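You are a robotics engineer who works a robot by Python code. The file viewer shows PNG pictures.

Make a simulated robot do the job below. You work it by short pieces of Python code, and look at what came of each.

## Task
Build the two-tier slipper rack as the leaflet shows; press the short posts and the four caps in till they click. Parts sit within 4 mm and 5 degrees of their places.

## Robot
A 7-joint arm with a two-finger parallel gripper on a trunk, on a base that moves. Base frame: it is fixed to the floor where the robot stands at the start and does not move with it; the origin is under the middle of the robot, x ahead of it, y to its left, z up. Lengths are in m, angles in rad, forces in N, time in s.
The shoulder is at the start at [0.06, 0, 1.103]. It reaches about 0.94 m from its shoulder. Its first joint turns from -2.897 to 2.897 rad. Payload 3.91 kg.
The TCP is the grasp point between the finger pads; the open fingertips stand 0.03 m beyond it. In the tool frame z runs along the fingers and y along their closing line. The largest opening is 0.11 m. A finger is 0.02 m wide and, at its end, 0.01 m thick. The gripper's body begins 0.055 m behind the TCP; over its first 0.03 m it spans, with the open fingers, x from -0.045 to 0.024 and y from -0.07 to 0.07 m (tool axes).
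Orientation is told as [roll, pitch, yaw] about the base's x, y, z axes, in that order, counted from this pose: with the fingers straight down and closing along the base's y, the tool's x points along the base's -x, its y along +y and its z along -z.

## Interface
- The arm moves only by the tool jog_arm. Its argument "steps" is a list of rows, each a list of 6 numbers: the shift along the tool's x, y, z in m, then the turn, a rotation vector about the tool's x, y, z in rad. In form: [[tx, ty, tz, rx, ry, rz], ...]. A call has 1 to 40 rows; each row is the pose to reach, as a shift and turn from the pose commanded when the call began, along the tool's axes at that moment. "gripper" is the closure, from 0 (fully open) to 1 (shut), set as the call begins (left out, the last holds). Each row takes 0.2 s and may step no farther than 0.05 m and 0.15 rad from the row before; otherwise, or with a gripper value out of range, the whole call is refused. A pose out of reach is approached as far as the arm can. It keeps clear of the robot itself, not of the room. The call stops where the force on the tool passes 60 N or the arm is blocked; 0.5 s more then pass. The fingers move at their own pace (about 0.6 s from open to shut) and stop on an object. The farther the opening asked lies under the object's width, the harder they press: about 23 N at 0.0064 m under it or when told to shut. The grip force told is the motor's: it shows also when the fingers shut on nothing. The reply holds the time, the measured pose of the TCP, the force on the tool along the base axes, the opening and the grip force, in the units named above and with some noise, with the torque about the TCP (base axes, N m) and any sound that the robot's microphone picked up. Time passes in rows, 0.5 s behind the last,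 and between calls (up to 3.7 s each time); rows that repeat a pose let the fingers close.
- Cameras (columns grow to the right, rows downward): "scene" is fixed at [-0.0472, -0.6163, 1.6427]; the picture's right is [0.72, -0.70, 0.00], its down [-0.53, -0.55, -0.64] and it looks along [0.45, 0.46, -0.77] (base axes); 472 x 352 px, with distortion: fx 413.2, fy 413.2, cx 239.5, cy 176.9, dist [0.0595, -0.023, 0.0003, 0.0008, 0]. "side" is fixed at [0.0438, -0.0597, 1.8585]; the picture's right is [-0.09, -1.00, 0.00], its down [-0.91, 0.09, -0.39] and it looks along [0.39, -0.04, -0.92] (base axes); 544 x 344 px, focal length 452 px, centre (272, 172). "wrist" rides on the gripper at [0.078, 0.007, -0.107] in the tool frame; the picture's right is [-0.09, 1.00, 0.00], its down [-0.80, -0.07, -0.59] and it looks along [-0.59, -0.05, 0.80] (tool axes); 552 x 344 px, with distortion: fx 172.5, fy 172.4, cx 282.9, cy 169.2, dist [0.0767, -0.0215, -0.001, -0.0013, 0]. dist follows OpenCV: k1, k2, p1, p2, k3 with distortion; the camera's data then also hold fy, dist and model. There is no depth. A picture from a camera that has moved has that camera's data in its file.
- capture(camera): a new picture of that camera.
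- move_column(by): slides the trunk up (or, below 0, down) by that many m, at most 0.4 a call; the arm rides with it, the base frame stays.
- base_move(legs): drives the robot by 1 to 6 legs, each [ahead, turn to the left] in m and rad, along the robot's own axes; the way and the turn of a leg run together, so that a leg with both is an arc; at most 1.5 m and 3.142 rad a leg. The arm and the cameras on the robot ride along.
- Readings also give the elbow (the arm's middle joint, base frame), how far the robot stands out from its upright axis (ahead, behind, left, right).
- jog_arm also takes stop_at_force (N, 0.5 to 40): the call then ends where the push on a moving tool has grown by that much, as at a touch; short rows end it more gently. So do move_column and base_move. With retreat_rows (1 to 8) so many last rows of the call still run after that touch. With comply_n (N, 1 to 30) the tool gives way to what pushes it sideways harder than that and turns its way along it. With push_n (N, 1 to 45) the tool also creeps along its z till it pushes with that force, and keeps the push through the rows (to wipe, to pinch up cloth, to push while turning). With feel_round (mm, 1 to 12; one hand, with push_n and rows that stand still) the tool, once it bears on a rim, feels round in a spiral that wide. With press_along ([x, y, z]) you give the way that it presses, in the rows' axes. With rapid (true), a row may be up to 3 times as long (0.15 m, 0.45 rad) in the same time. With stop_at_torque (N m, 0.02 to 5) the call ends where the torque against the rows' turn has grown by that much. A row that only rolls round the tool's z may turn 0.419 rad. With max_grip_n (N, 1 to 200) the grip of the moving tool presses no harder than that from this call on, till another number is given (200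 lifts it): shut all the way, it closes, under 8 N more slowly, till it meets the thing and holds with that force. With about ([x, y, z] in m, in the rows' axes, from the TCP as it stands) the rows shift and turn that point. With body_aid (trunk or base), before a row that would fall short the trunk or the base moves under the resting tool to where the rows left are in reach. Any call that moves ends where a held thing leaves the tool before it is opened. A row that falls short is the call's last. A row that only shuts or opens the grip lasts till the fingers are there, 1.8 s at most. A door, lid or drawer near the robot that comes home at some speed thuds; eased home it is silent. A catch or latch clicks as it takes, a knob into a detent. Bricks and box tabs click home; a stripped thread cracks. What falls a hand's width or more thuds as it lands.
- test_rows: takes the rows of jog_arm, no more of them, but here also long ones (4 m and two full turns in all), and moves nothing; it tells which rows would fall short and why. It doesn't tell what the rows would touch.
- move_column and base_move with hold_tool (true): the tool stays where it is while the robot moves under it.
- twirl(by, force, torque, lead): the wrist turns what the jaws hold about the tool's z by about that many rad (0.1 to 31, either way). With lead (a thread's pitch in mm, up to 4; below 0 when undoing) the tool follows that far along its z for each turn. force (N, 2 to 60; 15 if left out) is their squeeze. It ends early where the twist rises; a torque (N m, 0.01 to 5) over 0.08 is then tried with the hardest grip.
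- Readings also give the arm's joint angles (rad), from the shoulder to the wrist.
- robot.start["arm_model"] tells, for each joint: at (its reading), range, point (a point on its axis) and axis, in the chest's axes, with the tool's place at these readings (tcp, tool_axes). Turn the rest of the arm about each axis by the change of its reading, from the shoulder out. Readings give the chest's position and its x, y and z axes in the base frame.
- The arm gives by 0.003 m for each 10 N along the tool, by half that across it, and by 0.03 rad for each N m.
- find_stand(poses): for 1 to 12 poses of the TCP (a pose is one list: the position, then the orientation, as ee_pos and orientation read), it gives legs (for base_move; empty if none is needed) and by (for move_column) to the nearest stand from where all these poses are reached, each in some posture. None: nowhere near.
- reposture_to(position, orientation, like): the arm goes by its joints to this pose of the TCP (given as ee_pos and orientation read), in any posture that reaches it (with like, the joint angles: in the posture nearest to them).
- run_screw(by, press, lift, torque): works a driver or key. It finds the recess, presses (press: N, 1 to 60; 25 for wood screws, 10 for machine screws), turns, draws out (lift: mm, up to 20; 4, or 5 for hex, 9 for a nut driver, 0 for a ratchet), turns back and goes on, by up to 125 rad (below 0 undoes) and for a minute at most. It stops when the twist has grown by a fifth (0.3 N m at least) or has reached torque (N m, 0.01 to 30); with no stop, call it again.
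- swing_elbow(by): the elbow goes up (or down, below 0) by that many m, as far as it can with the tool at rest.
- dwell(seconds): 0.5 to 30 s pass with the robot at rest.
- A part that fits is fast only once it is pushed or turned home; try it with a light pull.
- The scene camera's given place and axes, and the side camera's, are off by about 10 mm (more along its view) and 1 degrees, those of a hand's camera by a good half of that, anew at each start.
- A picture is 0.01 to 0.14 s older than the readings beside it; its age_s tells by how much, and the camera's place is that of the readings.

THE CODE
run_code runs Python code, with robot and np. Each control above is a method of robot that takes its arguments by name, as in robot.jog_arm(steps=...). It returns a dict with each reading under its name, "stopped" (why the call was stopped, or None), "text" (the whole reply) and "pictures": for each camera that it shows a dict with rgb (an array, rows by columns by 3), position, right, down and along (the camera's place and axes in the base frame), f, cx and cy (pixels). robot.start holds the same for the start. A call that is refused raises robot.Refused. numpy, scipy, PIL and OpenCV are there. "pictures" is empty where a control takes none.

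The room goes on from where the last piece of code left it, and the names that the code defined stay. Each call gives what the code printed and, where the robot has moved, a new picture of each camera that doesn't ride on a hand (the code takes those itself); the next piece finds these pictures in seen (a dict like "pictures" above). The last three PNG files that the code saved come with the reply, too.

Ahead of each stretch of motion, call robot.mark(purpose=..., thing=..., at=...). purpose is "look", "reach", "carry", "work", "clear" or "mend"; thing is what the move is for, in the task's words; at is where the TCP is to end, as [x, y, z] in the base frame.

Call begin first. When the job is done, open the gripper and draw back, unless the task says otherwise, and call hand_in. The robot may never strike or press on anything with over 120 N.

Request:
begin()

```text
The code runs in /workdir/runs/start0.
time_s: 0.0
ee_pos: [0.0259, -0.308, 1.1133]
orientation: [-0.001, 0.0, 0.0]
wrist_force: [0.7, -0.7, 0.2]
wrist_torque: [0.01, -0.01, -0.04]
width: 0.1099
grip_force: 0.1
joint angles: [0.197, -0.447, -1.206, 2.274, -0.473, 1.086, -1.133]
elbow: [-0.0984, -0.0017, 1.4521]
trunk travel left (down, up): [-0.548, 0.062]
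robot x, y, heading: [0.0024, -0.0, 0.005]
stands out: [0.25, 0.25, 0.258, 0.377]
chest position: [0.0005, -0.0004, 1.1026]
chest axes: [[1.0, 0.0, 0.0001], [0.0, 1.0, 0.0], [-0.0001, 0.0, 1.0]]
at 0 s; pictures: scene, side
```

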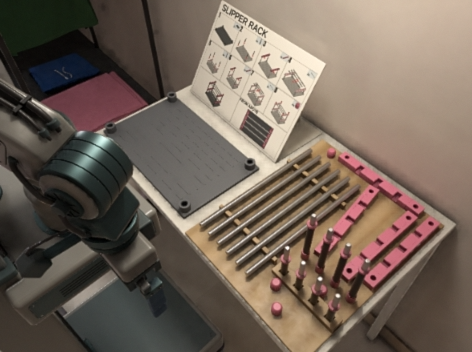

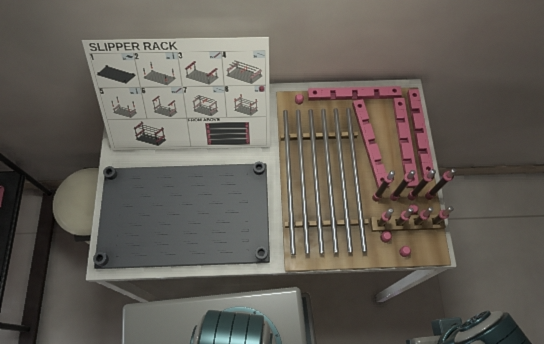

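```python
import cv2, numpy as np
from PIL import Image
print(robot.start.keys())
print(robot.start['text'] if 'text' in robot.start else '')
print(robot.start['arm_model'])
P=robot.start['pictures']
for k,v in P.items():
    print(k,{a:(b if a!='rgb' else b.shape) for a,b in v.items()})
def up(rgb,box,s,name):
    x0,y0,x1,y1=box
    im=Image.fromarray(rgb[y0:y1,x0:x1]).resize((int((x1-x0)*s),int((y1-y0)*s)),Image.LANCZOS)
    im.save(name)
up(P['side']['rgb'],(75,30,280,160),7,'a.png')
up(P['scene']['rgb'],(180,0,335,170),7,'b.png')
up(P['side']['rgb'],(265,70,470,285),6,'c.png')
```

```text
dict_keys(['stopped', 'text', 'time_s', 'ee_pos', 'orientation', 'wrist_force', 'wrist_torque', 'width', 'grip_force', 'joint angles', 'elbow', 'trunk travel left (down, up)', 'robot x, y, heading', 'stands out', 'chest position', 'chest axes', 'pictures', 'arm_model'])
time_s: 0.0
ee_pos: [0.0259, -0.308, 1.1133]
orientation: [-0.001, 0.0, 0.0]
wrist_force: [0.7, -0.7, 0.2]
wrist_torque: [0.01, -0.01, -0.04]
width: 0.1099
grip_force: 0.1
joint angles: [0.197, -0.447, -1.206, 2.274, -0.473, 1.086, -1.133]
elbow: [-0.0984, -0.0017, 1.4521]
trunk travel left (down, up): [-0.548, 0.062]
robot x, y, heading: [0.0024, -0.0, 0.005]
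stands out: [0.25, 0.25, 0.258, 0.377]
chest position: [0.0005, -0.0004, 1.1026]
chest axes: [[1.0, 0.0, 0.0001], [0.0, 1.0, 0.0], [-0.0001, 0.0, 1.0]]
{'at': [0.19687, -0.4468, -1.2062, 2.27416, -0.47333, 1.08577, -1.13342], 'range': [[-2.86234, 2.86234], [-1.46608, 2.05949], [-2.56563, 2.56563], [0.03491, 2.56563], [-2.86234, 2.86234], [-2.00713, 2.00713], [-3.00197, 3.00197]], 'point': [[0.06, 0.0, -0.1599], [0.0601, 0.0, 0.0001], [0.0118, 0.0096, 0.1029], [-0.0959, -0.0049, 0.3486], [-0.0629, -0.1161, 0.3262], [0.0264, -0.3069, 0.2153], [0.0264, -0.3069, 0.1453]], 'axis': [[-0.0001, 0.0, -1.0], [0.1956, 0.9807, 0.0], [-0.4237, 0.0845, 0.9018], [0.896, 0.1849, 0.4037], [0.3752, -0.8014, -0.4659], [0.9057, 0.4238, 0.0004], [0.0005, -0.0001, -1.0]], 'slides': [False, False, False, False, False, False, False], 'tcp': [0.0265, -0.3069, 0.0103], 'tool_axes': [[-1.0, -0.0003, -0.0005], [-0.0003, 1.0, -0.0001], [0.0005, -0.0001, -1.0]]}
scene {'position': array([-0.0472, -0.6163,  1.6427]), 'right': array([ 0.7187, -0.6953,  0.    ]), 'down': array([-0.5334, -0.5514, -0.6414]), 'along': array([ 0.446 ,  0.461 , -0.7672]), 'f': 413.2, 'cx': 239.5, 'cy': 176.9, 'fy': 413.2, 'dist': array([ 0.0595, -0.023 ,  0.0003,  0.0008,  0.    ]), 'model': 'radial', 'age_s': 0.061, 'rgb': (352, 472, 3)}
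wrist {'position': array([-0.0509, -0.2995,  1.2203]), 'right': array([ 0.0877,  0.9961, -0.0011]), 'down': array([ 0.8006, -0.0698,  0.5951]), 'along': array([ 0.5928, -0.053 , -0.8036]), 'f': 172.5, 'cx': 282.9, 'cy': 169.2, 'fy': 172.4, 'dist': array([ 0.0767, -0.0215, -0.001 , -0.0013,  0.    ]), 'model': 'radial', 'age_s': 0.017, 'rgb': (344, 552, 3)}
side {'position': array([ 0.0438, -0.0597,  1.8585]), 'right': array([-0.0946, -0.9955,  0.    ]), 'down': array([-0.9149,  0.087 , -0.3941]), 'along': array([ 0.3923, -0.0373, -0.9191]), 'f': 452.1, 'cx': 272.0, 'cy': 172.0, 'age_s': 0.075, 'rgb': (344, 544, 3)}
at 0 s; pictures: a.png, b.png, c.png
```

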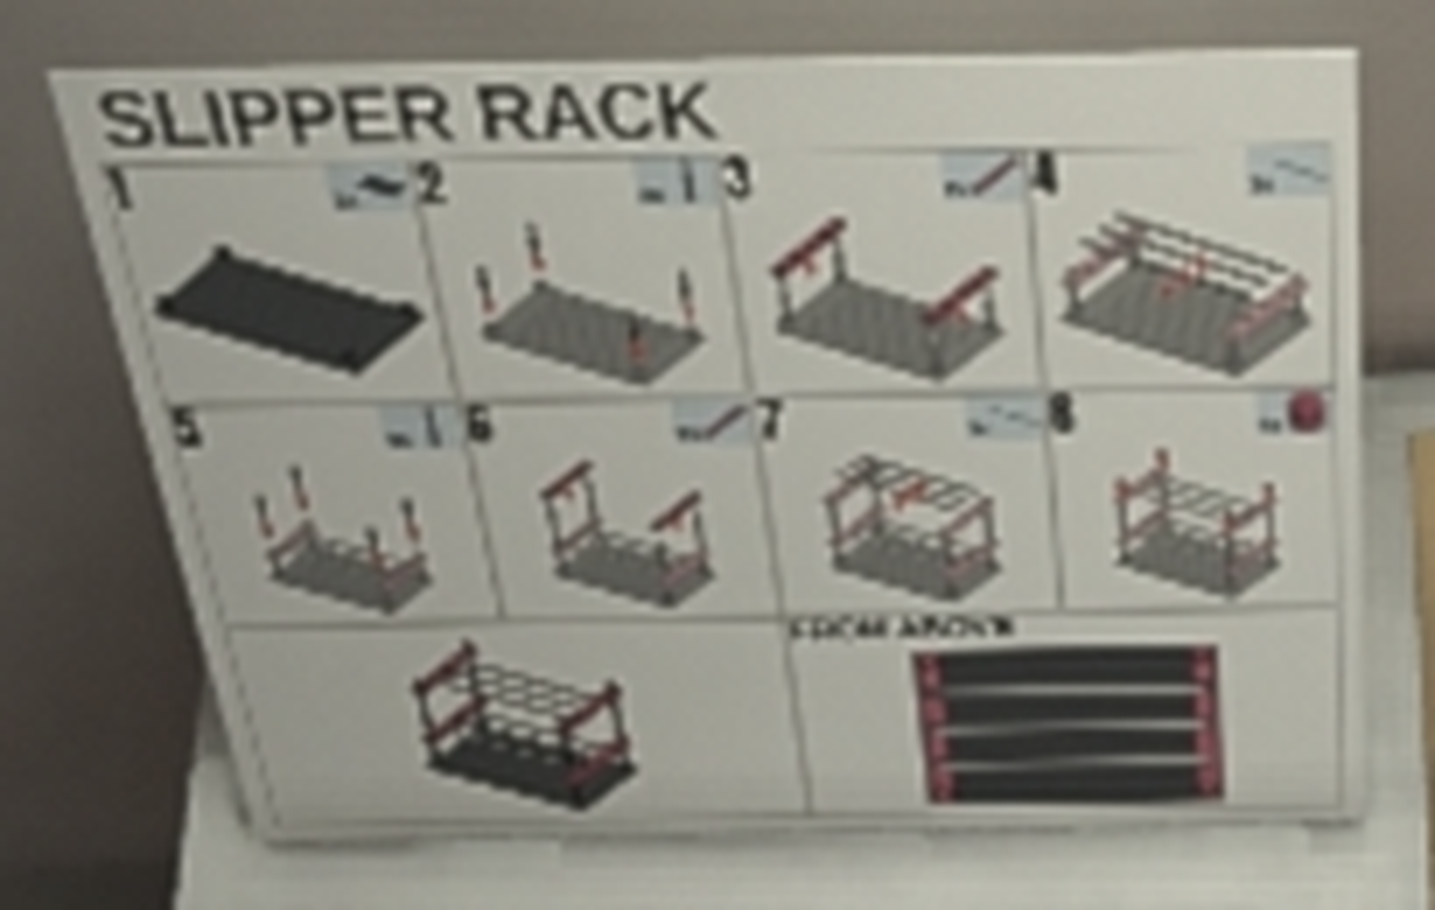

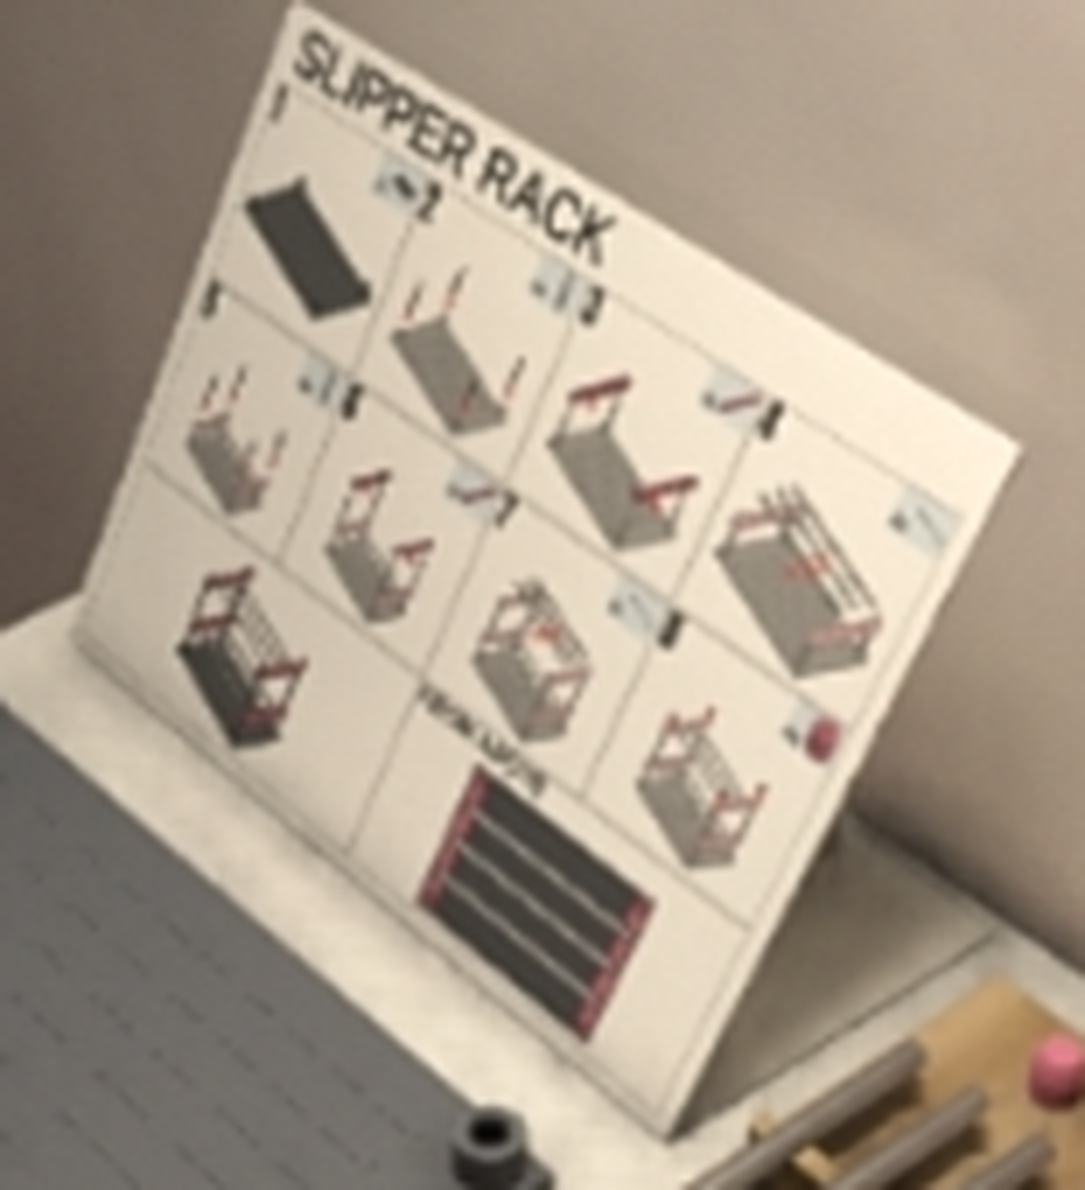

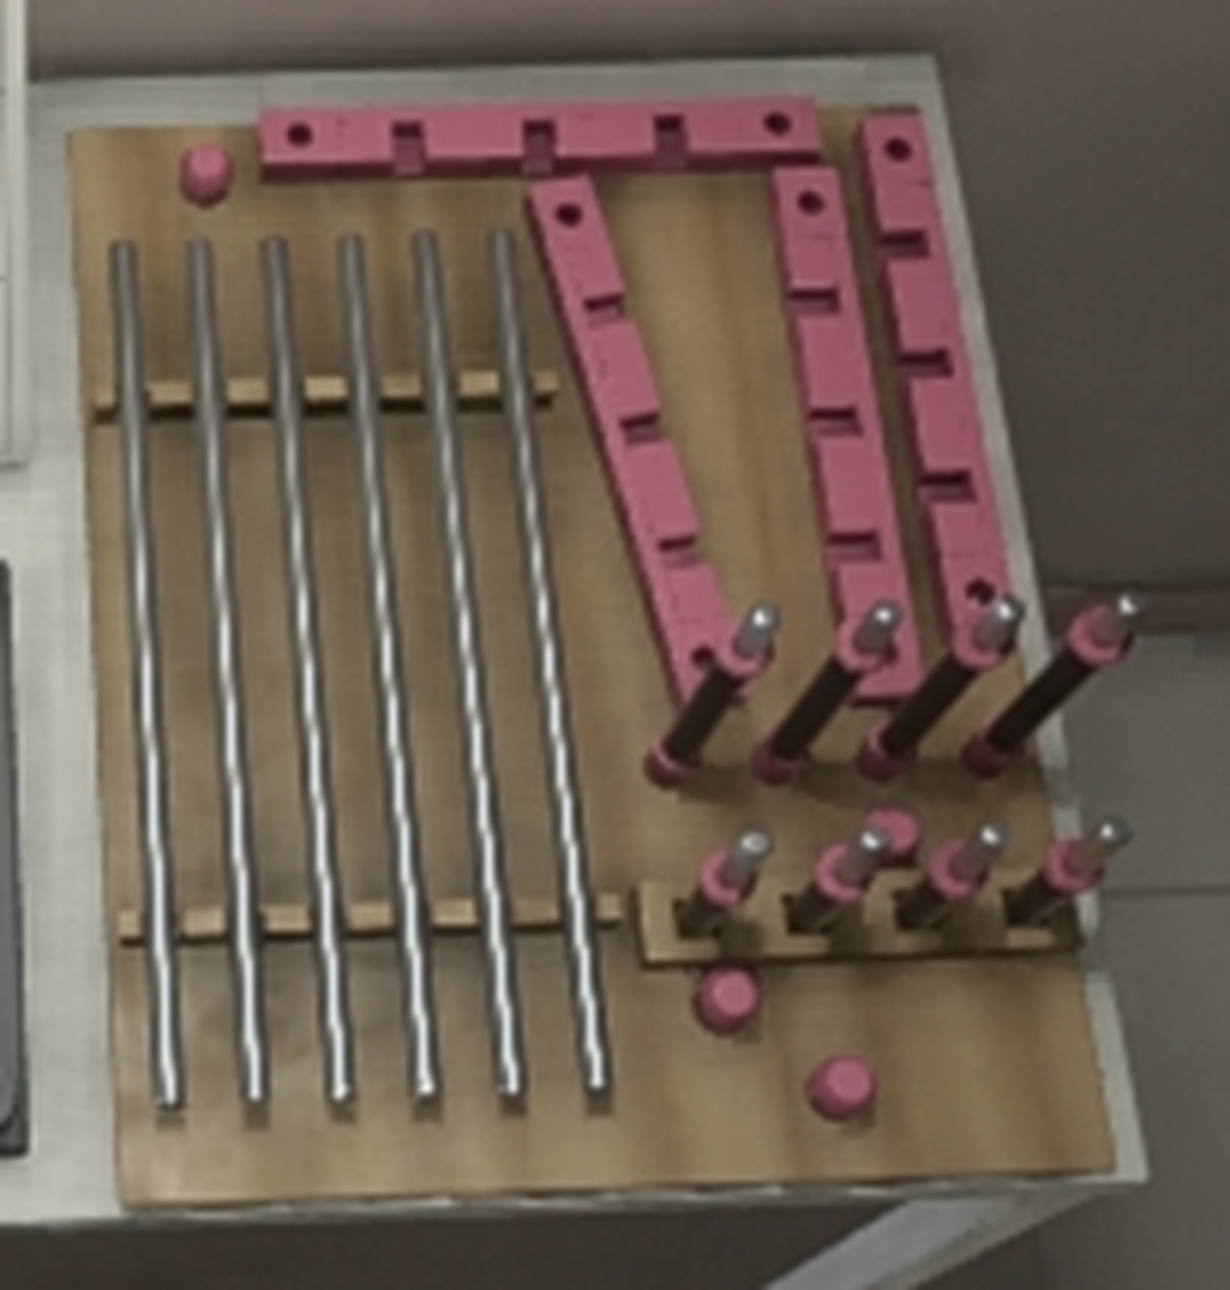

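```python
def cap(cam,n=1):
    acc=None
    for i in range(n):
        r=robot.capture(camera=cam)
        p=r['pictures'][cam]
        acc=p['rgb'].astype(np.float32) if acc is None else acc+p['rgb']
    p=dict(p); p['rgb']=np.clip(acc/n+0.5,0,255).astype(np.uint8); p['f32']=acc/n
    return p
S0=cap('side',10); C0=cap('scene',10); W0=cap('wrist',4)
print(robot.capture(camera='side')['text'])
up(C0['rgb'],(180,135,460,345),5,'a.png')
up(S0['rgb'],(80,150,290,290),6,'b.png')
up(W0['rgb'],(0,0,552,344),2.5,'c.png')
```

```text
taken
at 0 s; pictures: a.png, b.png, c.png
```

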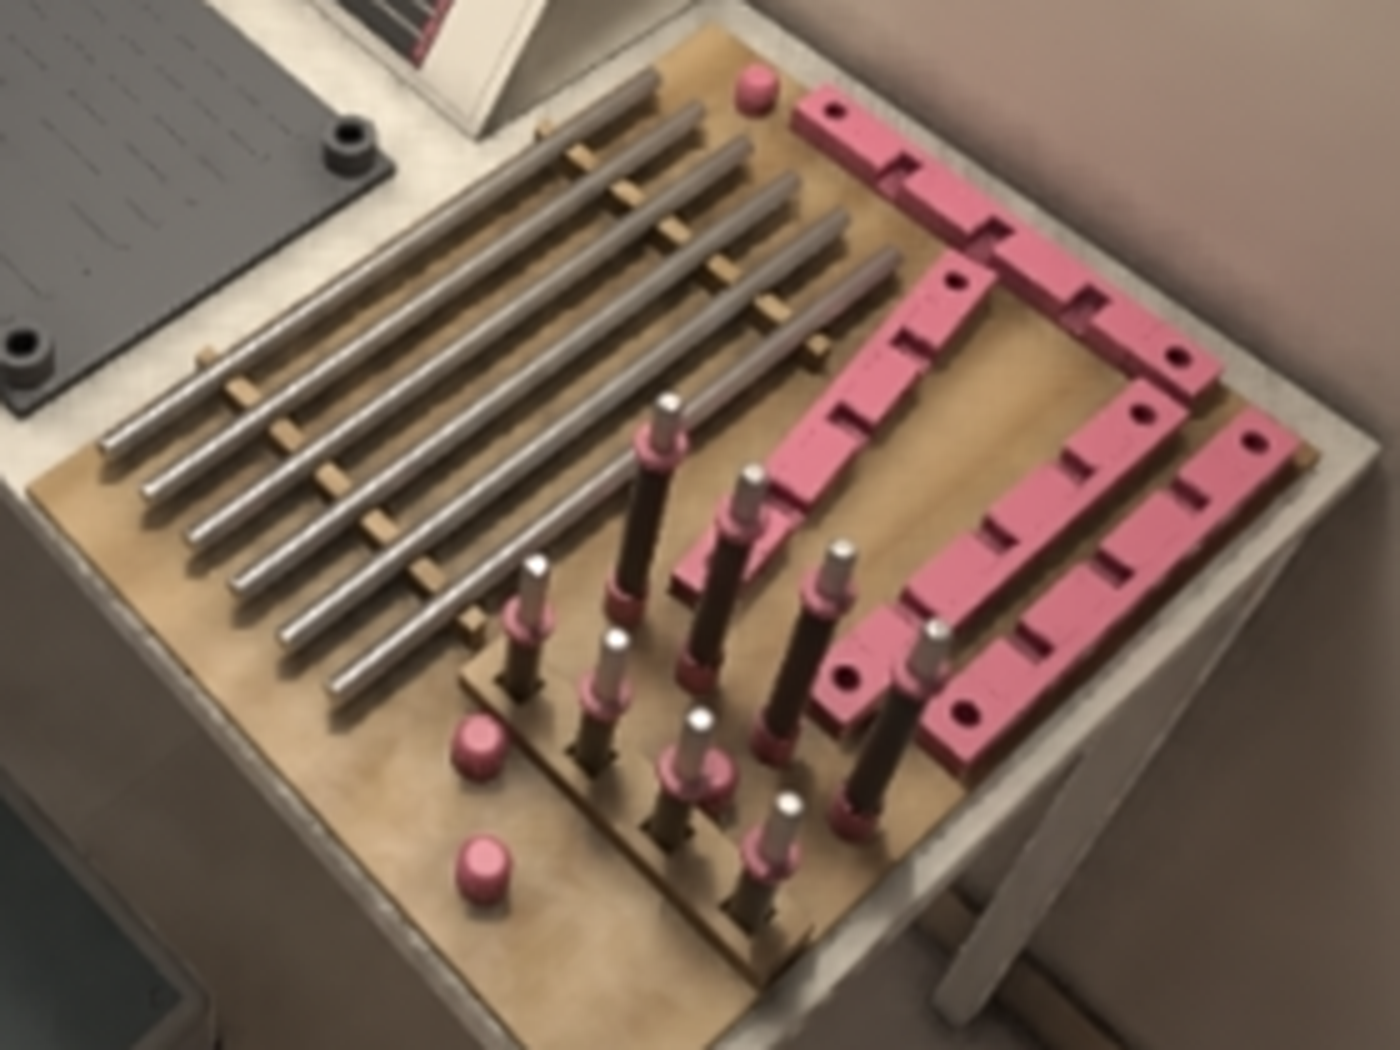

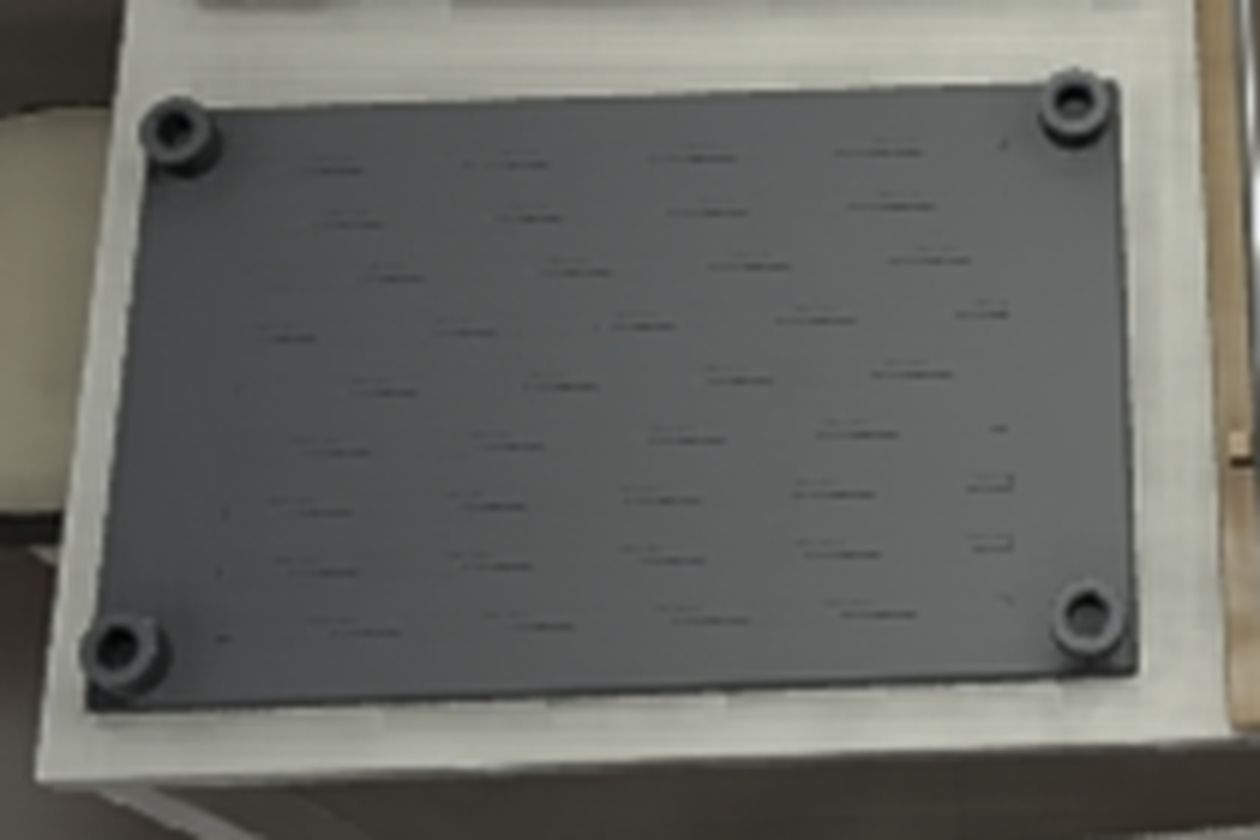

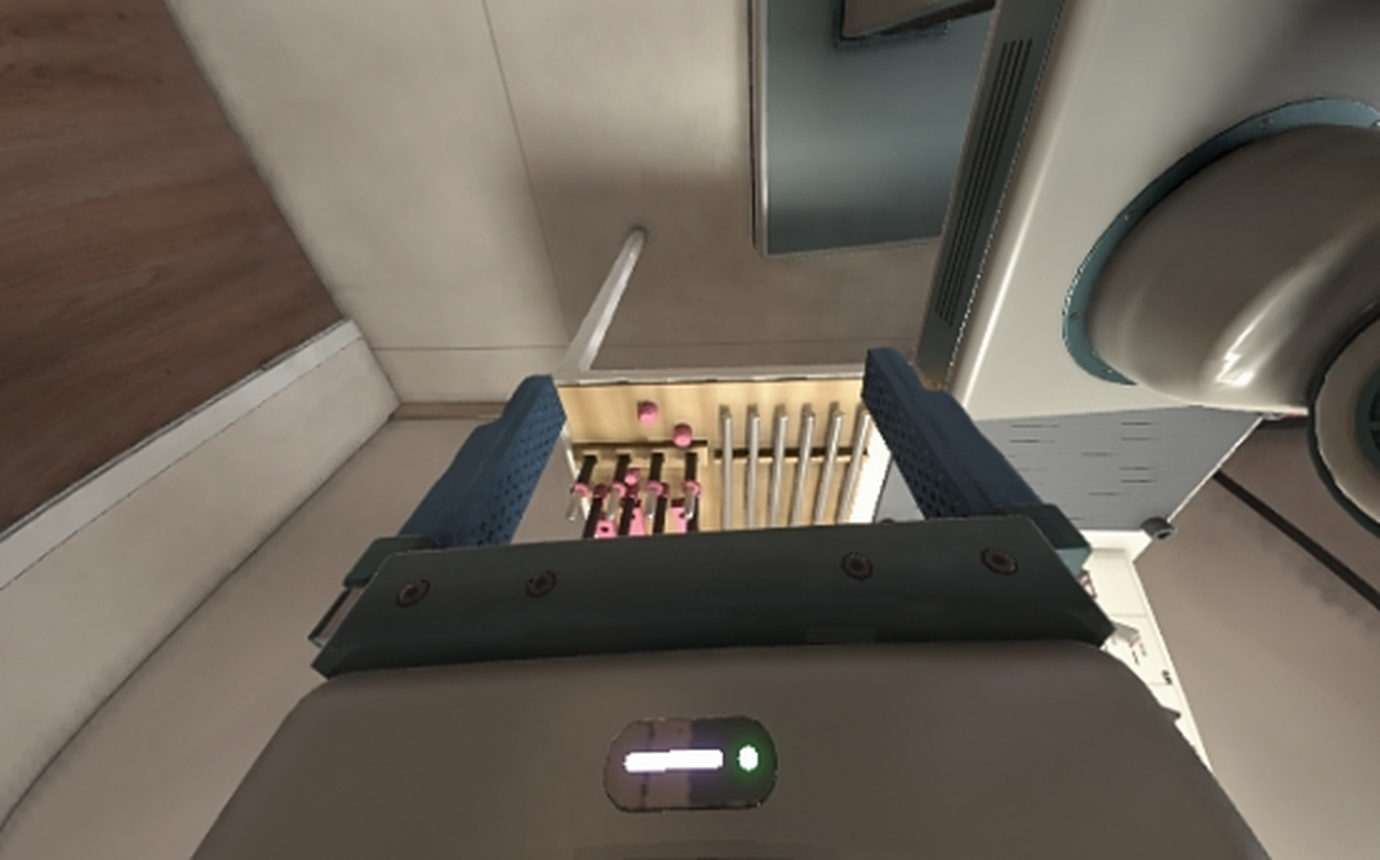

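```python
from scipy.spatial.transform import Rotation as Rot
from scipy.optimize import least_squares
np.set_printoptions(precision=4,suppress=True,linewidth=150)
def camR(p):
    R=np.array([p['right'],p['down'],p['along']],float).T
    u,s,vt=np.linalg.svd(R); return u@vt
def Kd(p):
    K=np.array([[p['f'],0,p['cx']],[0,p.get('fy',p['f']),p['cy']],[0,0,1.]])
    return K,np.array(p.get('dist',np.zeros(5)),float)
def proj(p,X):
    X=np.atleast_2d(np.array(X,float)); Xc=(X-p['position'])@camR(p)
    K,d=Kd(p); x=Xc[:,0]/Xc[:,2]; y=Xc[:,1]/Xc[:,2]; r2=x*x+y*y
    k=1+d[0]*r2+d[1]*r2**2+d[4]*r2**3
    xd=x*k+2*d[2]*x*y+d[3]*(r2+2*x*x); yd=y*k+d[2]*(r2+2*y*y)+2*d[3]*x*y
    return np.c_[K[0,0]*xd+K[0,2],K[1,1]*yd+K[1,2]]
def ray(p,uv):
    K,d=Kd(p); uv=np.array(uv,float).reshape(-1,1,2)
    n=cv2.undistortPointsIter(uv,K,d,None,None,(cv2.TERM_CRITERIA_COUNT|cv2.TERM_CRITERIA_EPS,100,1e-10)).reshape(-1,2)
    v=np.c_[n,np.ones(len(n))]@camR(p).T
    return v/np.linalg.norm(v,axis=1,keepdims=True)
def onz(p,uv,z):
    v=ray(p,uv); t=(z-p['position'][2])/v[:,2]
    return p['position']+v*t[:,None]
def tri(obs):
    A=np.zeros((3,3)); b=np.zeros(3)
    for p,uv in obs:
        v=ray(p,uv)[0]; M=np.eye(3)-np.outer(v,v); A+=M; b+=M@p['position']
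    X=np.linalg.solve(A,b)
    return X,[ (proj(p,X)[0]-np.array(uv)).round(2).tolist() for p,uv in obs]
sc=lambda x,y:(265+x/6-.5,70+y/6-.5)
sb=lambda x,y:(80+x/6-.5,150+y/6-.5)
ca=lambda x,y:(180+x/5-.5,135+y/5-.5)
F={'A1':(sc(299,134),ca(835,110)),'A2':(sc(777,122),ca(1178,356)),'B1':(sc(568,214),ca(955,281)),
'C1':(sc(811,201),ca(1142,413)),'D1':(sc(898,148),ca(1254,442)),'D2':(sc(980,592),ca(965,714)),
'cap1':(sc(207,160),ca(757,78)),'cap3':(sc(733,992),ca(481,733)),'cap4':(sc(846,1078),ca(485,856)),
's1':(sc(755,845),ca(537,565)),'s2':(sc(873,840),ca(616,638)),'s3':(sc(991,835),ca(700,719)),'s4':(sc(1112,830),ca(789,803)),
'l1':(sc(762,617),ca(668,403)),'l2':(sc(886,612),ca(752,474)),'l3':(sc(1006,609),ca(842,549)),'l4':(sc(1129,604),ca(936,630)),
'kFR':(sb(1074,100),ca(348,133)),'kNR':(sb(1086,614),ca(22,343)),
'kFL':(sb(174,128),(172,95)),'kNL':(sb(116,650),(111,127)),
'rod1n':(sc(168,1103),ca(106,446)),'rod6n':(sc(597,1088),ca(335,688)),'rod1f':(sc(123,243),ca(655,74)),'rod6f':(sc(502,231),ca(895,253)),
'boardNL':(sc(122,1205),ca(27,490)),'boardFL':(sc(70,130),ca(718,22)),'tabFR':(sc(935,55),ca(1380,447))}
for k,(a,b) in F.items():
    X,e=tri([(S0,a),(C0,b)]); print(k,X,e)
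up(C0['rgb'],(90,80,270,225),7,'a.png')
up(W0['rgb'],(215,135,365,220),9,'b.png')
up(S0['rgb'],(75,30,280,160),7,'c.png')
```

```text
A1 [ 0.7447 -0.2467  0.7617] [[-0.33, 1.21], [1.03, -0.73]]
A2 [ 0.7311 -0.4749  0.7599] [[-0.4, 1.18], [1.18, -0.74]]
B1 [ 0.6894 -0.3667  0.7608] [[-0.36, 1.23], [1.13, -0.76]]
C1 [ 0.6855 -0.4815  0.7609] [[-0.41, 1.27], [1.27, -0.8]]
D1 [ 0.7113 -0.5292  0.7593] [[-0.44, 1.26], [1.32, -0.8]]
D2 [ 0.4807 -0.515   0.76  ] [[-0.36, 1.41], [1.42, -0.9]]
cap1 [ 0.7319 -0.2008  0.764 ] [[-0.4, 1.54], [1.27, -0.91]]
cap3 [ 0.3104 -0.3697  0.7667] [[-0.22, 1.53], [1.39, -0.94]]
cap4 [ 0.2706 -0.4093  0.7642] [[-0.2, 1.73], [1.6, -1.1]]
s1 [ 0.3436 -0.3616  0.8651] [[-0.21, 1.13], [1.03, -0.68]]
s2 [ 0.3415 -0.4074  0.8647] [[-0.21, 1.09], [1.02, -0.68]]
s3 [ 0.3397 -0.454   0.862 ] [[-0.23, 1.21], [1.17, -0.77]]
s4 [ 0.337  -0.5007  0.8622] [[-0.26, 1.29], [1.29, -0.85]]
l1 [ 0.4157 -0.3655  0.9186] [[-0.3, 1.25], [1.14, -0.76]]
l2 [ 0.4129 -0.4121  0.919 ] [[-0.33, 1.33], [1.26, -0.83]]
l3 [ 0.4111 -0.4584  0.9173] [[-0.29, 1.1], [1.08, -0.7]]
l4 [ 0.4085 -0.5051  0.9168] [[-0.34, 1.26], [1.29, -0.82]]
kFR [ 0.5245 -0.069   0.7701] [[-0.28, 1.37], [1.07, -0.73]]
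kNR [ 0.2972 -0.0552  0.7698] [[-0.19, 1.37], [1.09, -0.67]]
kFL [0.5552 0.3271 0.7584] [[-0.19, 0.9], [0.61, -0.39]]
kNL [0.326  0.3421 0.7516] [[-0.14, 0.66], [0.47, -0.25]]
rod1n [ 0.2876 -0.1327  0.7666] [[-0.15, 1.11], [0.91, -0.57]]
rod6n [ 0.2773 -0.3074  0.7661] [[-0.14, 1.1], [0.97, -0.65]]
rod1f [ 0.6917 -0.1569  0.7632] [[-0.33, 1.35], [1.09, -0.78]]
rod6f [ 0.6815 -0.3337  0.7627] [[-0.4, 1.42], [1.28, -0.87]]
boardNL [ 0.2521 -0.1107  0.7407] [[-0.18, 1.55], [1.27, -0.8]]
boardFL [ 0.7754 -0.1408  0.7355] [[-0.22, 0.86], [0.69, -0.49]]
tabFR [ 0.7814 -0.5722  0.7288] [[-0.48, 1.29], [1.4, -0.82]]
at 0 s; pictures: a.png, b.png, c.png
```

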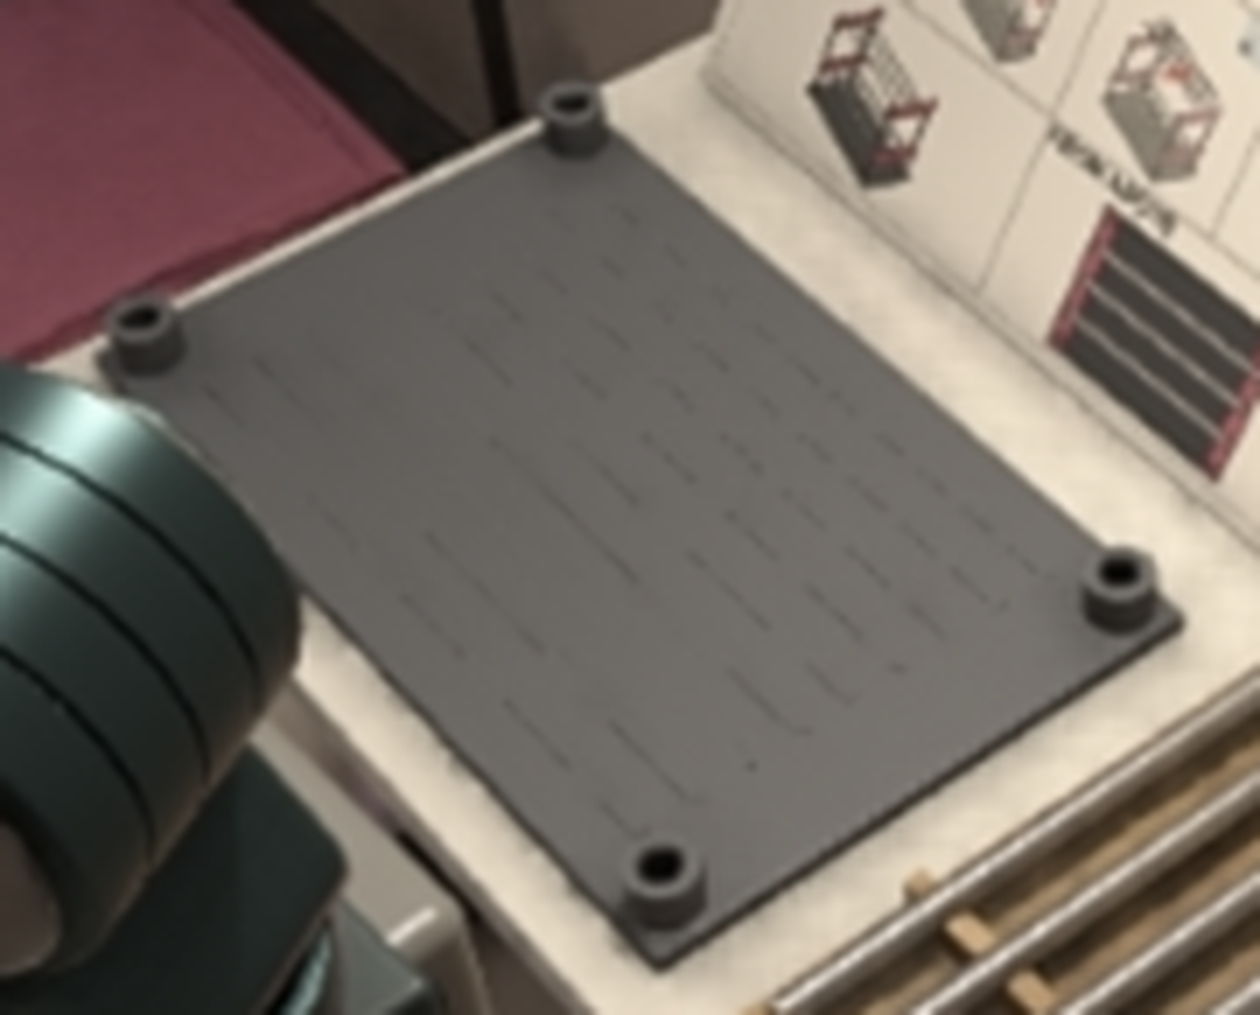

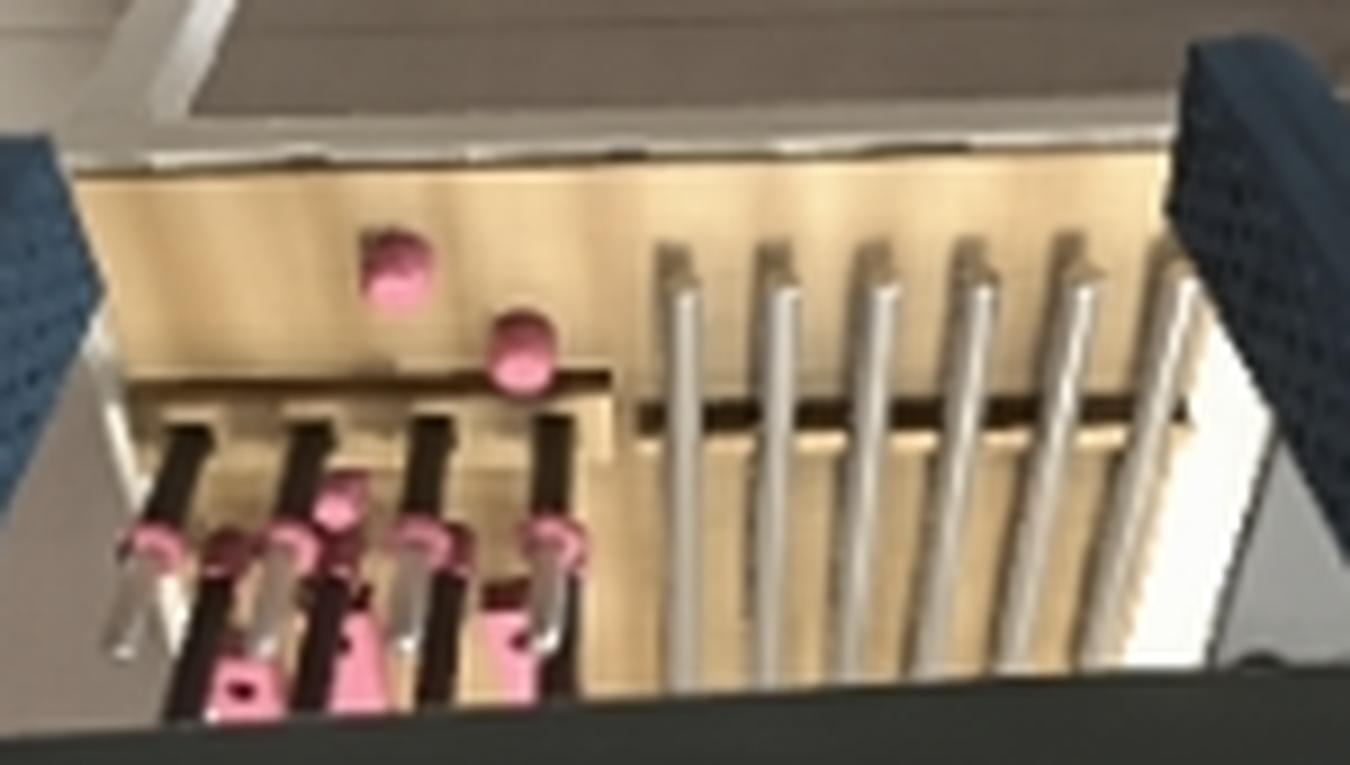

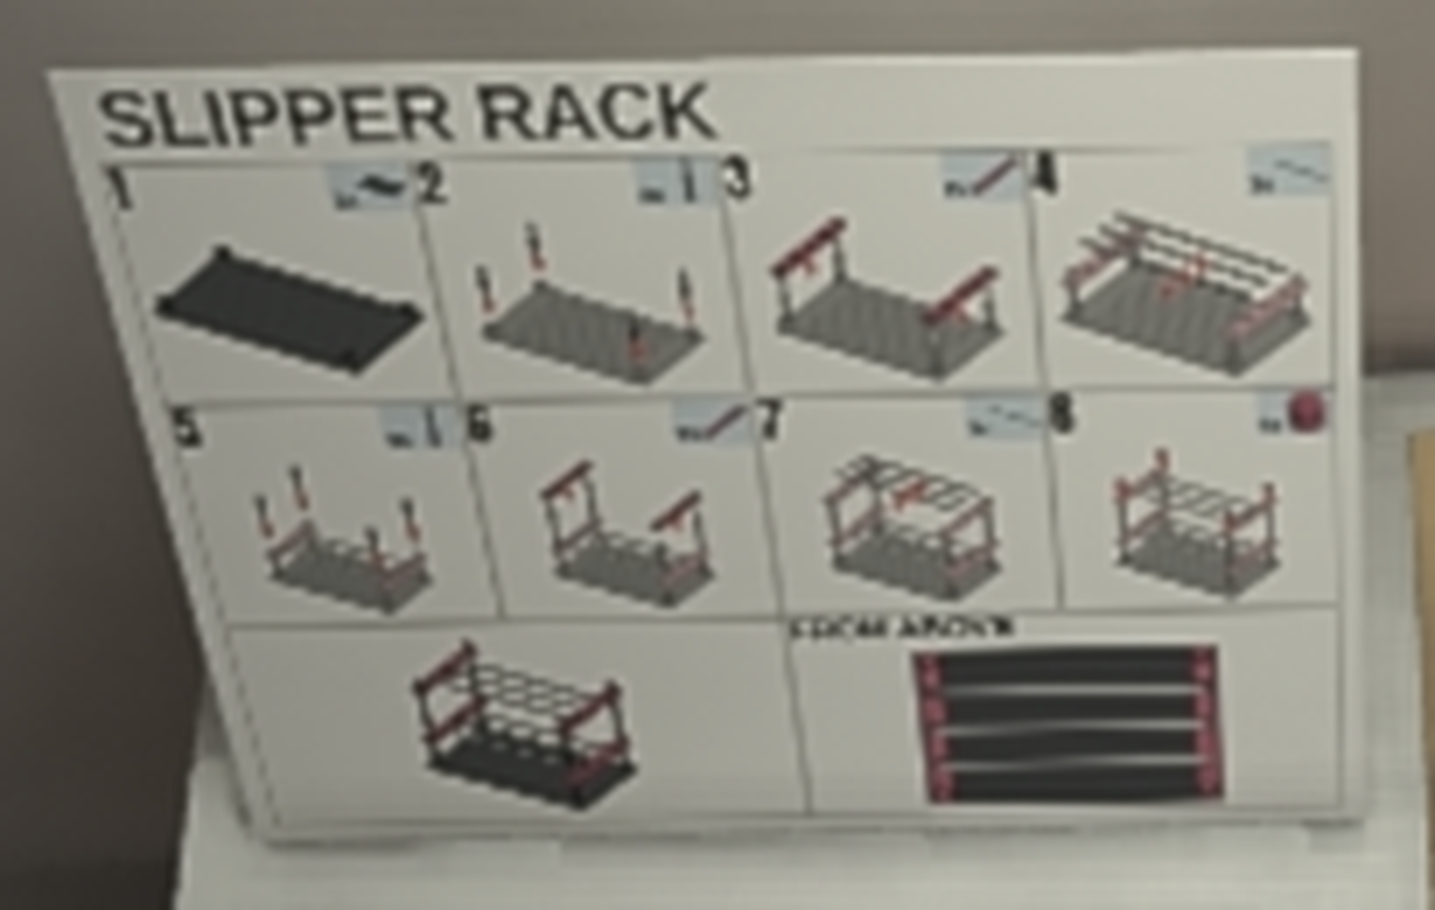

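```python
r=robot.capture(camera='wrist'); print(r.keys())
ps=[robot.capture(camera='wrist')['pictures']['wrist'] for i in range(8)]
for p in ps: print(p['position'],p['along'],p['right'],p['age_s'])
R0=np.diag([-1.,1,-1])
def Rrpy(o): return Rot.from_euler('xyz',o).as_matrix()@R0
def rpy(R): return Rot.from_matrix(R@R0.T).as_euler('xyz')
p0=np.array(robot.start['ee_pos']); Rs=Rrpy(robot.start['orientation'])
def rel(p,R,pc,Rc): return list(Rc.T@(np.array(p)-pc))+list(Rot.from_matrix(Rc.T@R).as_rotvec())
def test(plist,pc=p0,Rc=Rs):
    rows=[rel(p,Rrpy(o),pc,Rc) for p,o in plist]
    try: print(robot.test_rows(steps=rows)['text'])
    except Exception as e: print('ERR',e)
via=([0.34,-0.36,1.0],[0,0,0])
for nm,p,o in [('s4',[0.337,-0.5,0.86],[0,0,0]),('NR',[0.297,-0.055,0.86],[0,0,0]),('NRhi',[0.297,-0.055,1.08],[0,0,0]),('FL',[0.55,0.33,0.86],[0,0,0]),('FLhi',[0.55,0.33,1.08],[0,0,0]),
  ('C',[0.571,-0.474,0.775],[0,0,0]),('D',[0.596,-0.522,0.775],[0,0,0]),('A',[0.738,-0.361,0.775],[0,0,-1.57]),('cap1',[0.732,-0.2,0.775],[0,0,0])]:
    print('--',nm); test([via,(p,o)])
print(onz(S0,[(123,303),(300,288)],0.94))
```

```text
dict_keys(['stopped', 'text', 'taken', 'pictures'])
[-0.0509 -0.2995  1.2203] [ 0.5928 -0.053  -0.8036] [ 0.0877  0.9961 -0.0011] 0.017
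[-0.0509 -0.2995  1.2203] [ 0.5928 -0.053  -0.8036] [ 0.0877  0.9961 -0.0011] 0.017
[-0.0509 -0.2995  1.2203] [ 0.5928 -0.053  -0.8036] [ 0.0877  0.9961 -0.0011] 0.017
[-0.0509 -0.2995  1.2203] [ 0.5928 -0.053  -0.8036] [ 0.0877  0.9961 -0.0011] 0.017
[-0.0509 -0.2995  1.2203] [ 0.5928 -0.053  -0.8036] [ 0.0877  0.9961 -0.0011] 0.017
[-0.0509 -0.2995  1.2203] [ 0.5928 -0.053  -0.8036] [ 0.0877  0.9961 -0.0011] 0.017
[-0.0509 -0.2995  1.2203] [ 0.5928 -0.053  -0.8036] [ 0.0877  0.9961 -0.0011] 0.017
[-0.0509 -0.2995  1.2203] [ 0.5928 -0.053  -0.8036] [ 0.0877  0.9961 -0.0011] 0.017
-- s4
every row is in reach
-- NR
would fall short: row 2 (row 2: joint 4 at its end (1 is at the shoulder); short by 0.085 m and 0.0 rad; the last pose is in reach with the trunk moved by -0.2 m; with body_aid the robot looks for a place from which the rows are in reach)
-- NRhi
every row is in reach
-- FL
every row is in reach
-- FLhi
every row is in reach
-- C
every row is in reach
-- D
would fall short: row 2 (row 2: joint 2, 3 at its end (1 is at the shoulder); short by 0.043 m and 0.0 rad; no clear posture reaches the last pose from here; it does with the base 0.1 m ahead and 0.0 to the left and the trunk moved by -0.15; it does with the tool turned by [-0.367, -0.367, 0.0] rad about the base axes; with body_aid the robot looks for a place from which the rows are in reach)
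-- A
would fall short: row 2 (row 2: the arm is stretched; short by 0.052 m and 0.175 rad; no clear posture reaches the last pose from here; it does with the base 0.1 m ahead and 0.0 to the left and the trunk moved by -0.15; with body_aid the robot looks for a place from which the rows are in reach)
-- cap1
every row is in reach
[[ 0.1846  0.2212  0.94  ]
 [ 0.1804 -0.1287  0.94  ]]
at 0 s; pictures: scene, side
```

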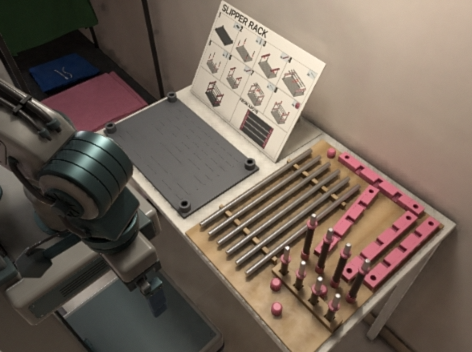

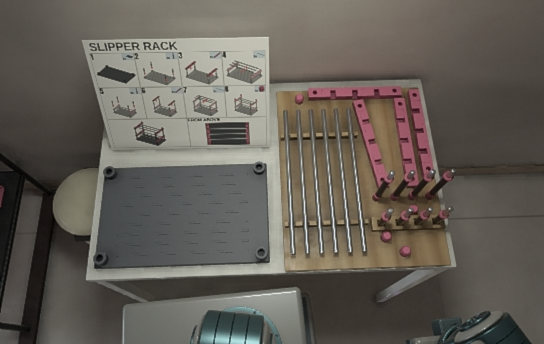

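```python
from scipy.spatial.transform import Slerp
import pickle
LOG=[]; WP={}
st={'p':p0.copy(),'R':Rs.copy(),'last':robot.start}
def Ryaw(y,pitch=0,roll=0): return Rrpy([roll,pitch,y])
def G(w): return float(np.clip(1-w/0.11,0,1))
def show(r):
    print('t',r.get('time_s'),'pos',r['ee_pos'],'ori',r['orientation'],'F',r['wrist_force'],'T',r['wrist_torque'],'w',r['width'],'g',r['grip_force'],'stop',r['stopped'])
    extra=[l for l in r['text'].split('\n') if l.split(':')[0] not in ('time_s','ee_pos','orientation','wrist_force','wrist_torque','width','grip_force','joint angles','elbow','trunk travel left (down, up)','robot x, y, heading','stands out','chest position','chest axes')]
    print('   q',r['joint angles'],'elbow',r['elbow'],'chest',r['chest position'],extra)
def path(wps,vmax=0.04,wmax=0.13,blend=0.04,pc=None,Rc=None,ease=2.0):
    """wps: list of (p,R or None); rounded corners, eased speed; gives list of (p,R)"""
    pc=st['p'] if pc is None else pc; Rc=st['R'] if Rc is None else Rc
    Ps=[np.array(pc,float)]; Rl=[Rc]
    for p,R in wps: Ps.append(np.array(p,float)); Rl.append(Rl[-1] if R is None else R)
    n=len(Ps); L=[np.linalg.norm(Ps[i+1]-Ps[i]) for i in range(n-1)]
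    sl=Slerp(np.arange(n),Rot.from_matrix(np.array(Rl)))
    bl=[0]+[min(blend if np.isscalar(blend) else blend[i-1],0.5*L[i-1],0.5*L[i]) for i in range(1,n-1)]+[0]
    def lin(u):
        i=min(int(u),n-2); return Ps[i]+(u-i)*(Ps[i+1]-Ps[i])
    us=np.linspace(0,n-1,400*(n-1)+1); pts=[]
    for u in us:
        k=int(round(u)); q=lin(u)
        if 0<k<n-1 and bl[k]>1e-6:
            a=k-bl[k]/L[k-1]; b=k+bl[k]/L[k]
            if a<u<b:
                t=0.5*(u-a)/(k-a) if u<k else 0.5+0.5*(u-k)/(b-k)
                q=(1-t)**2*lin(a)+2*t*(1-t)*Ps[k]+t*t*lin(b)
        pts.append(q)
    pts=np.array(pts); rr=sl(us)
    ds=np.maximum(np.linalg.norm(np.diff(pts,axis=0),axis=1)/vmax,(rr[:-1].inv()*rr[1:]).magnitude()/wmax)+1e-9
    s=np.r_[0,np.cumsum(ds)]; T=s[-1]
    N=max(1,int(np.ceil(T+ease)))
    tt=np.linspace(0,N,200*N+1); e=max(min(ease,N/2),1e-3)
    v=np.minimum(1,np.minimum(tt/e,(N-tt)/e)); c=np.r_[0,np.cumsum((v[1:]+v[:-1])/2)]; c*=T/c[-1]
    out=[]
    for k in range(1,N+1):
        u=np.interp(c[200*k],s,us); out.append((np.array([np.interp(u,us,pts[:,j]) for j in range(3)]),sl(min(u,n-1)).as_matrix()))
    return out
def rows_of(poses): return [rel(p,R,st['p'],st['R']) for p,R in poses]
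def jog(poses,quiet=False,**kw):
    r=robot.jog_arm(steps=rows_of(poses),**kw)
    st['last']=r; LOG.append((poses[-1],{k:v for k,v in r.items() if k!='pictures'}))
    if r['stopped'] is None and not any(k in kw for k in('push_n','comply_n')): st['p'],st['R']=np.array(poses[-1][0]),poses[-1][1]
    else: st['p'],st['R']=np.array(r['ee_pos']),Rrpy(r['orientation'])
    if not quiet: show(r)
    return r
def go(wps,vmax=0.04,wmax=0.13,blend=0.04,ease=2.0,check=True,**kw):
    ps=path(wps,vmax,wmax,blend,ease=ease)
    if check:
        t=robot.test_rows(steps=rows_of(ps))['text']
        if 'every row is in reach' not in t: raise Exception(t)
    return jog(ps,**kw)
def snap(name,n=4,fixed=False):
    p=cap('wrist',n); p['ee']=np.array(st['last']['ee_pos']); p['ori']=np.array(st['last']['orientation']); p['cmd']=(st['p'].copy(),st['R'].copy()); p['width']=st['last']['width']
    WP[name]=p
    Rt=Rrpy(p['ori']); print(name,'cam in read tool',Rt.T@(p['position']-p['ee']),Rot.from_matrix(Rt.T@camR(p)).as_rotvec(),'| in cmd tool',st['R'].T@(p['position']-st['p']),Rot.from_matrix(st['R'].T@camR(p)).as_rotvec())
    if fixed: p['side']=cap('side',n); p['scene']=cap('scene',n)
    return p
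W0['ee']=p0; W0['ori']=np.array(robot.start['orientation']); WP['w0']=W0; W0['width']=0.11
snap('w0b')
robot.mark(purpose='reach',thing='short post',at=[0.343,-0.362,0.86])
go([([0.30,-0.355,1.17],Ryaw(0))])
w=snap('w1',fixed=True)
r=robot.move_column(by=-0.22); show(r); st['last']=r; st['p']=st['p']+[0,0,-0.22]
w2=snap('w2',fixed=True)
up(w['rgb'],(120,20,500,230),4,'a.png'); up(w2['rgb'],(120,20,500,230),4,'b.png')
```

```text
w0b cam in read tool [ 0.0768  0.0084 -0.107 ] [-0.4823 -0.5268  1.5965] | in cmd tool [ 0.0768  0.0084 -0.107 ] [-0.4823 -0.5268  1.5965]
t 2.6 pos [0.3011, -0.3544, 1.1696] ori [-0.001, 0.0, 0.0] F [-0.6, -0.1, 0.1] T [0.0, -0.02, -0.02] w 0.1099 g 0.2 stop None
   q [-0.024, 0.304, -1.201, 1.824, 0.302, 1.22, -1.267] elbow [0.1906, -0.0312, 1.4601] chest [0.0005, -0.0004, 1.1024] ["joints allow a turn about the tool's z of: [5.061, -1.92]"]
w1 cam in read tool [ 0.0777  0.0076 -0.107 ] [-0.482  -0.525   1.5964] | in cmd tool [ 0.0766  0.0083 -0.1066] [-0.4812 -0.5258  1.5961]
t 5.6 pos [0.3002, -0.3534, 0.9506] ori [-0.003, 0.0, 0.002] F [-0.4, 0.3, -0.1] T [-0.03, 0.02, 0.0] w 0.1099 g 0.0 stop None
   q [-0.037, 0.311, -1.22, 1.822, 0.311, 1.223, -1.276] elbow [0.1904, -0.0299, 1.2417] chest [0.0003, 0.0003, 0.8832] []
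w2 cam in read tool [ 0.0768  0.005  -0.1056] [-0.484  -0.5239  1.5978] | in cmd tool [ 0.0766  0.0068 -0.1062] [-0.4822 -0.5256  1.5949]
at 6 s; pictures: scene, side, a.png, b.png
```

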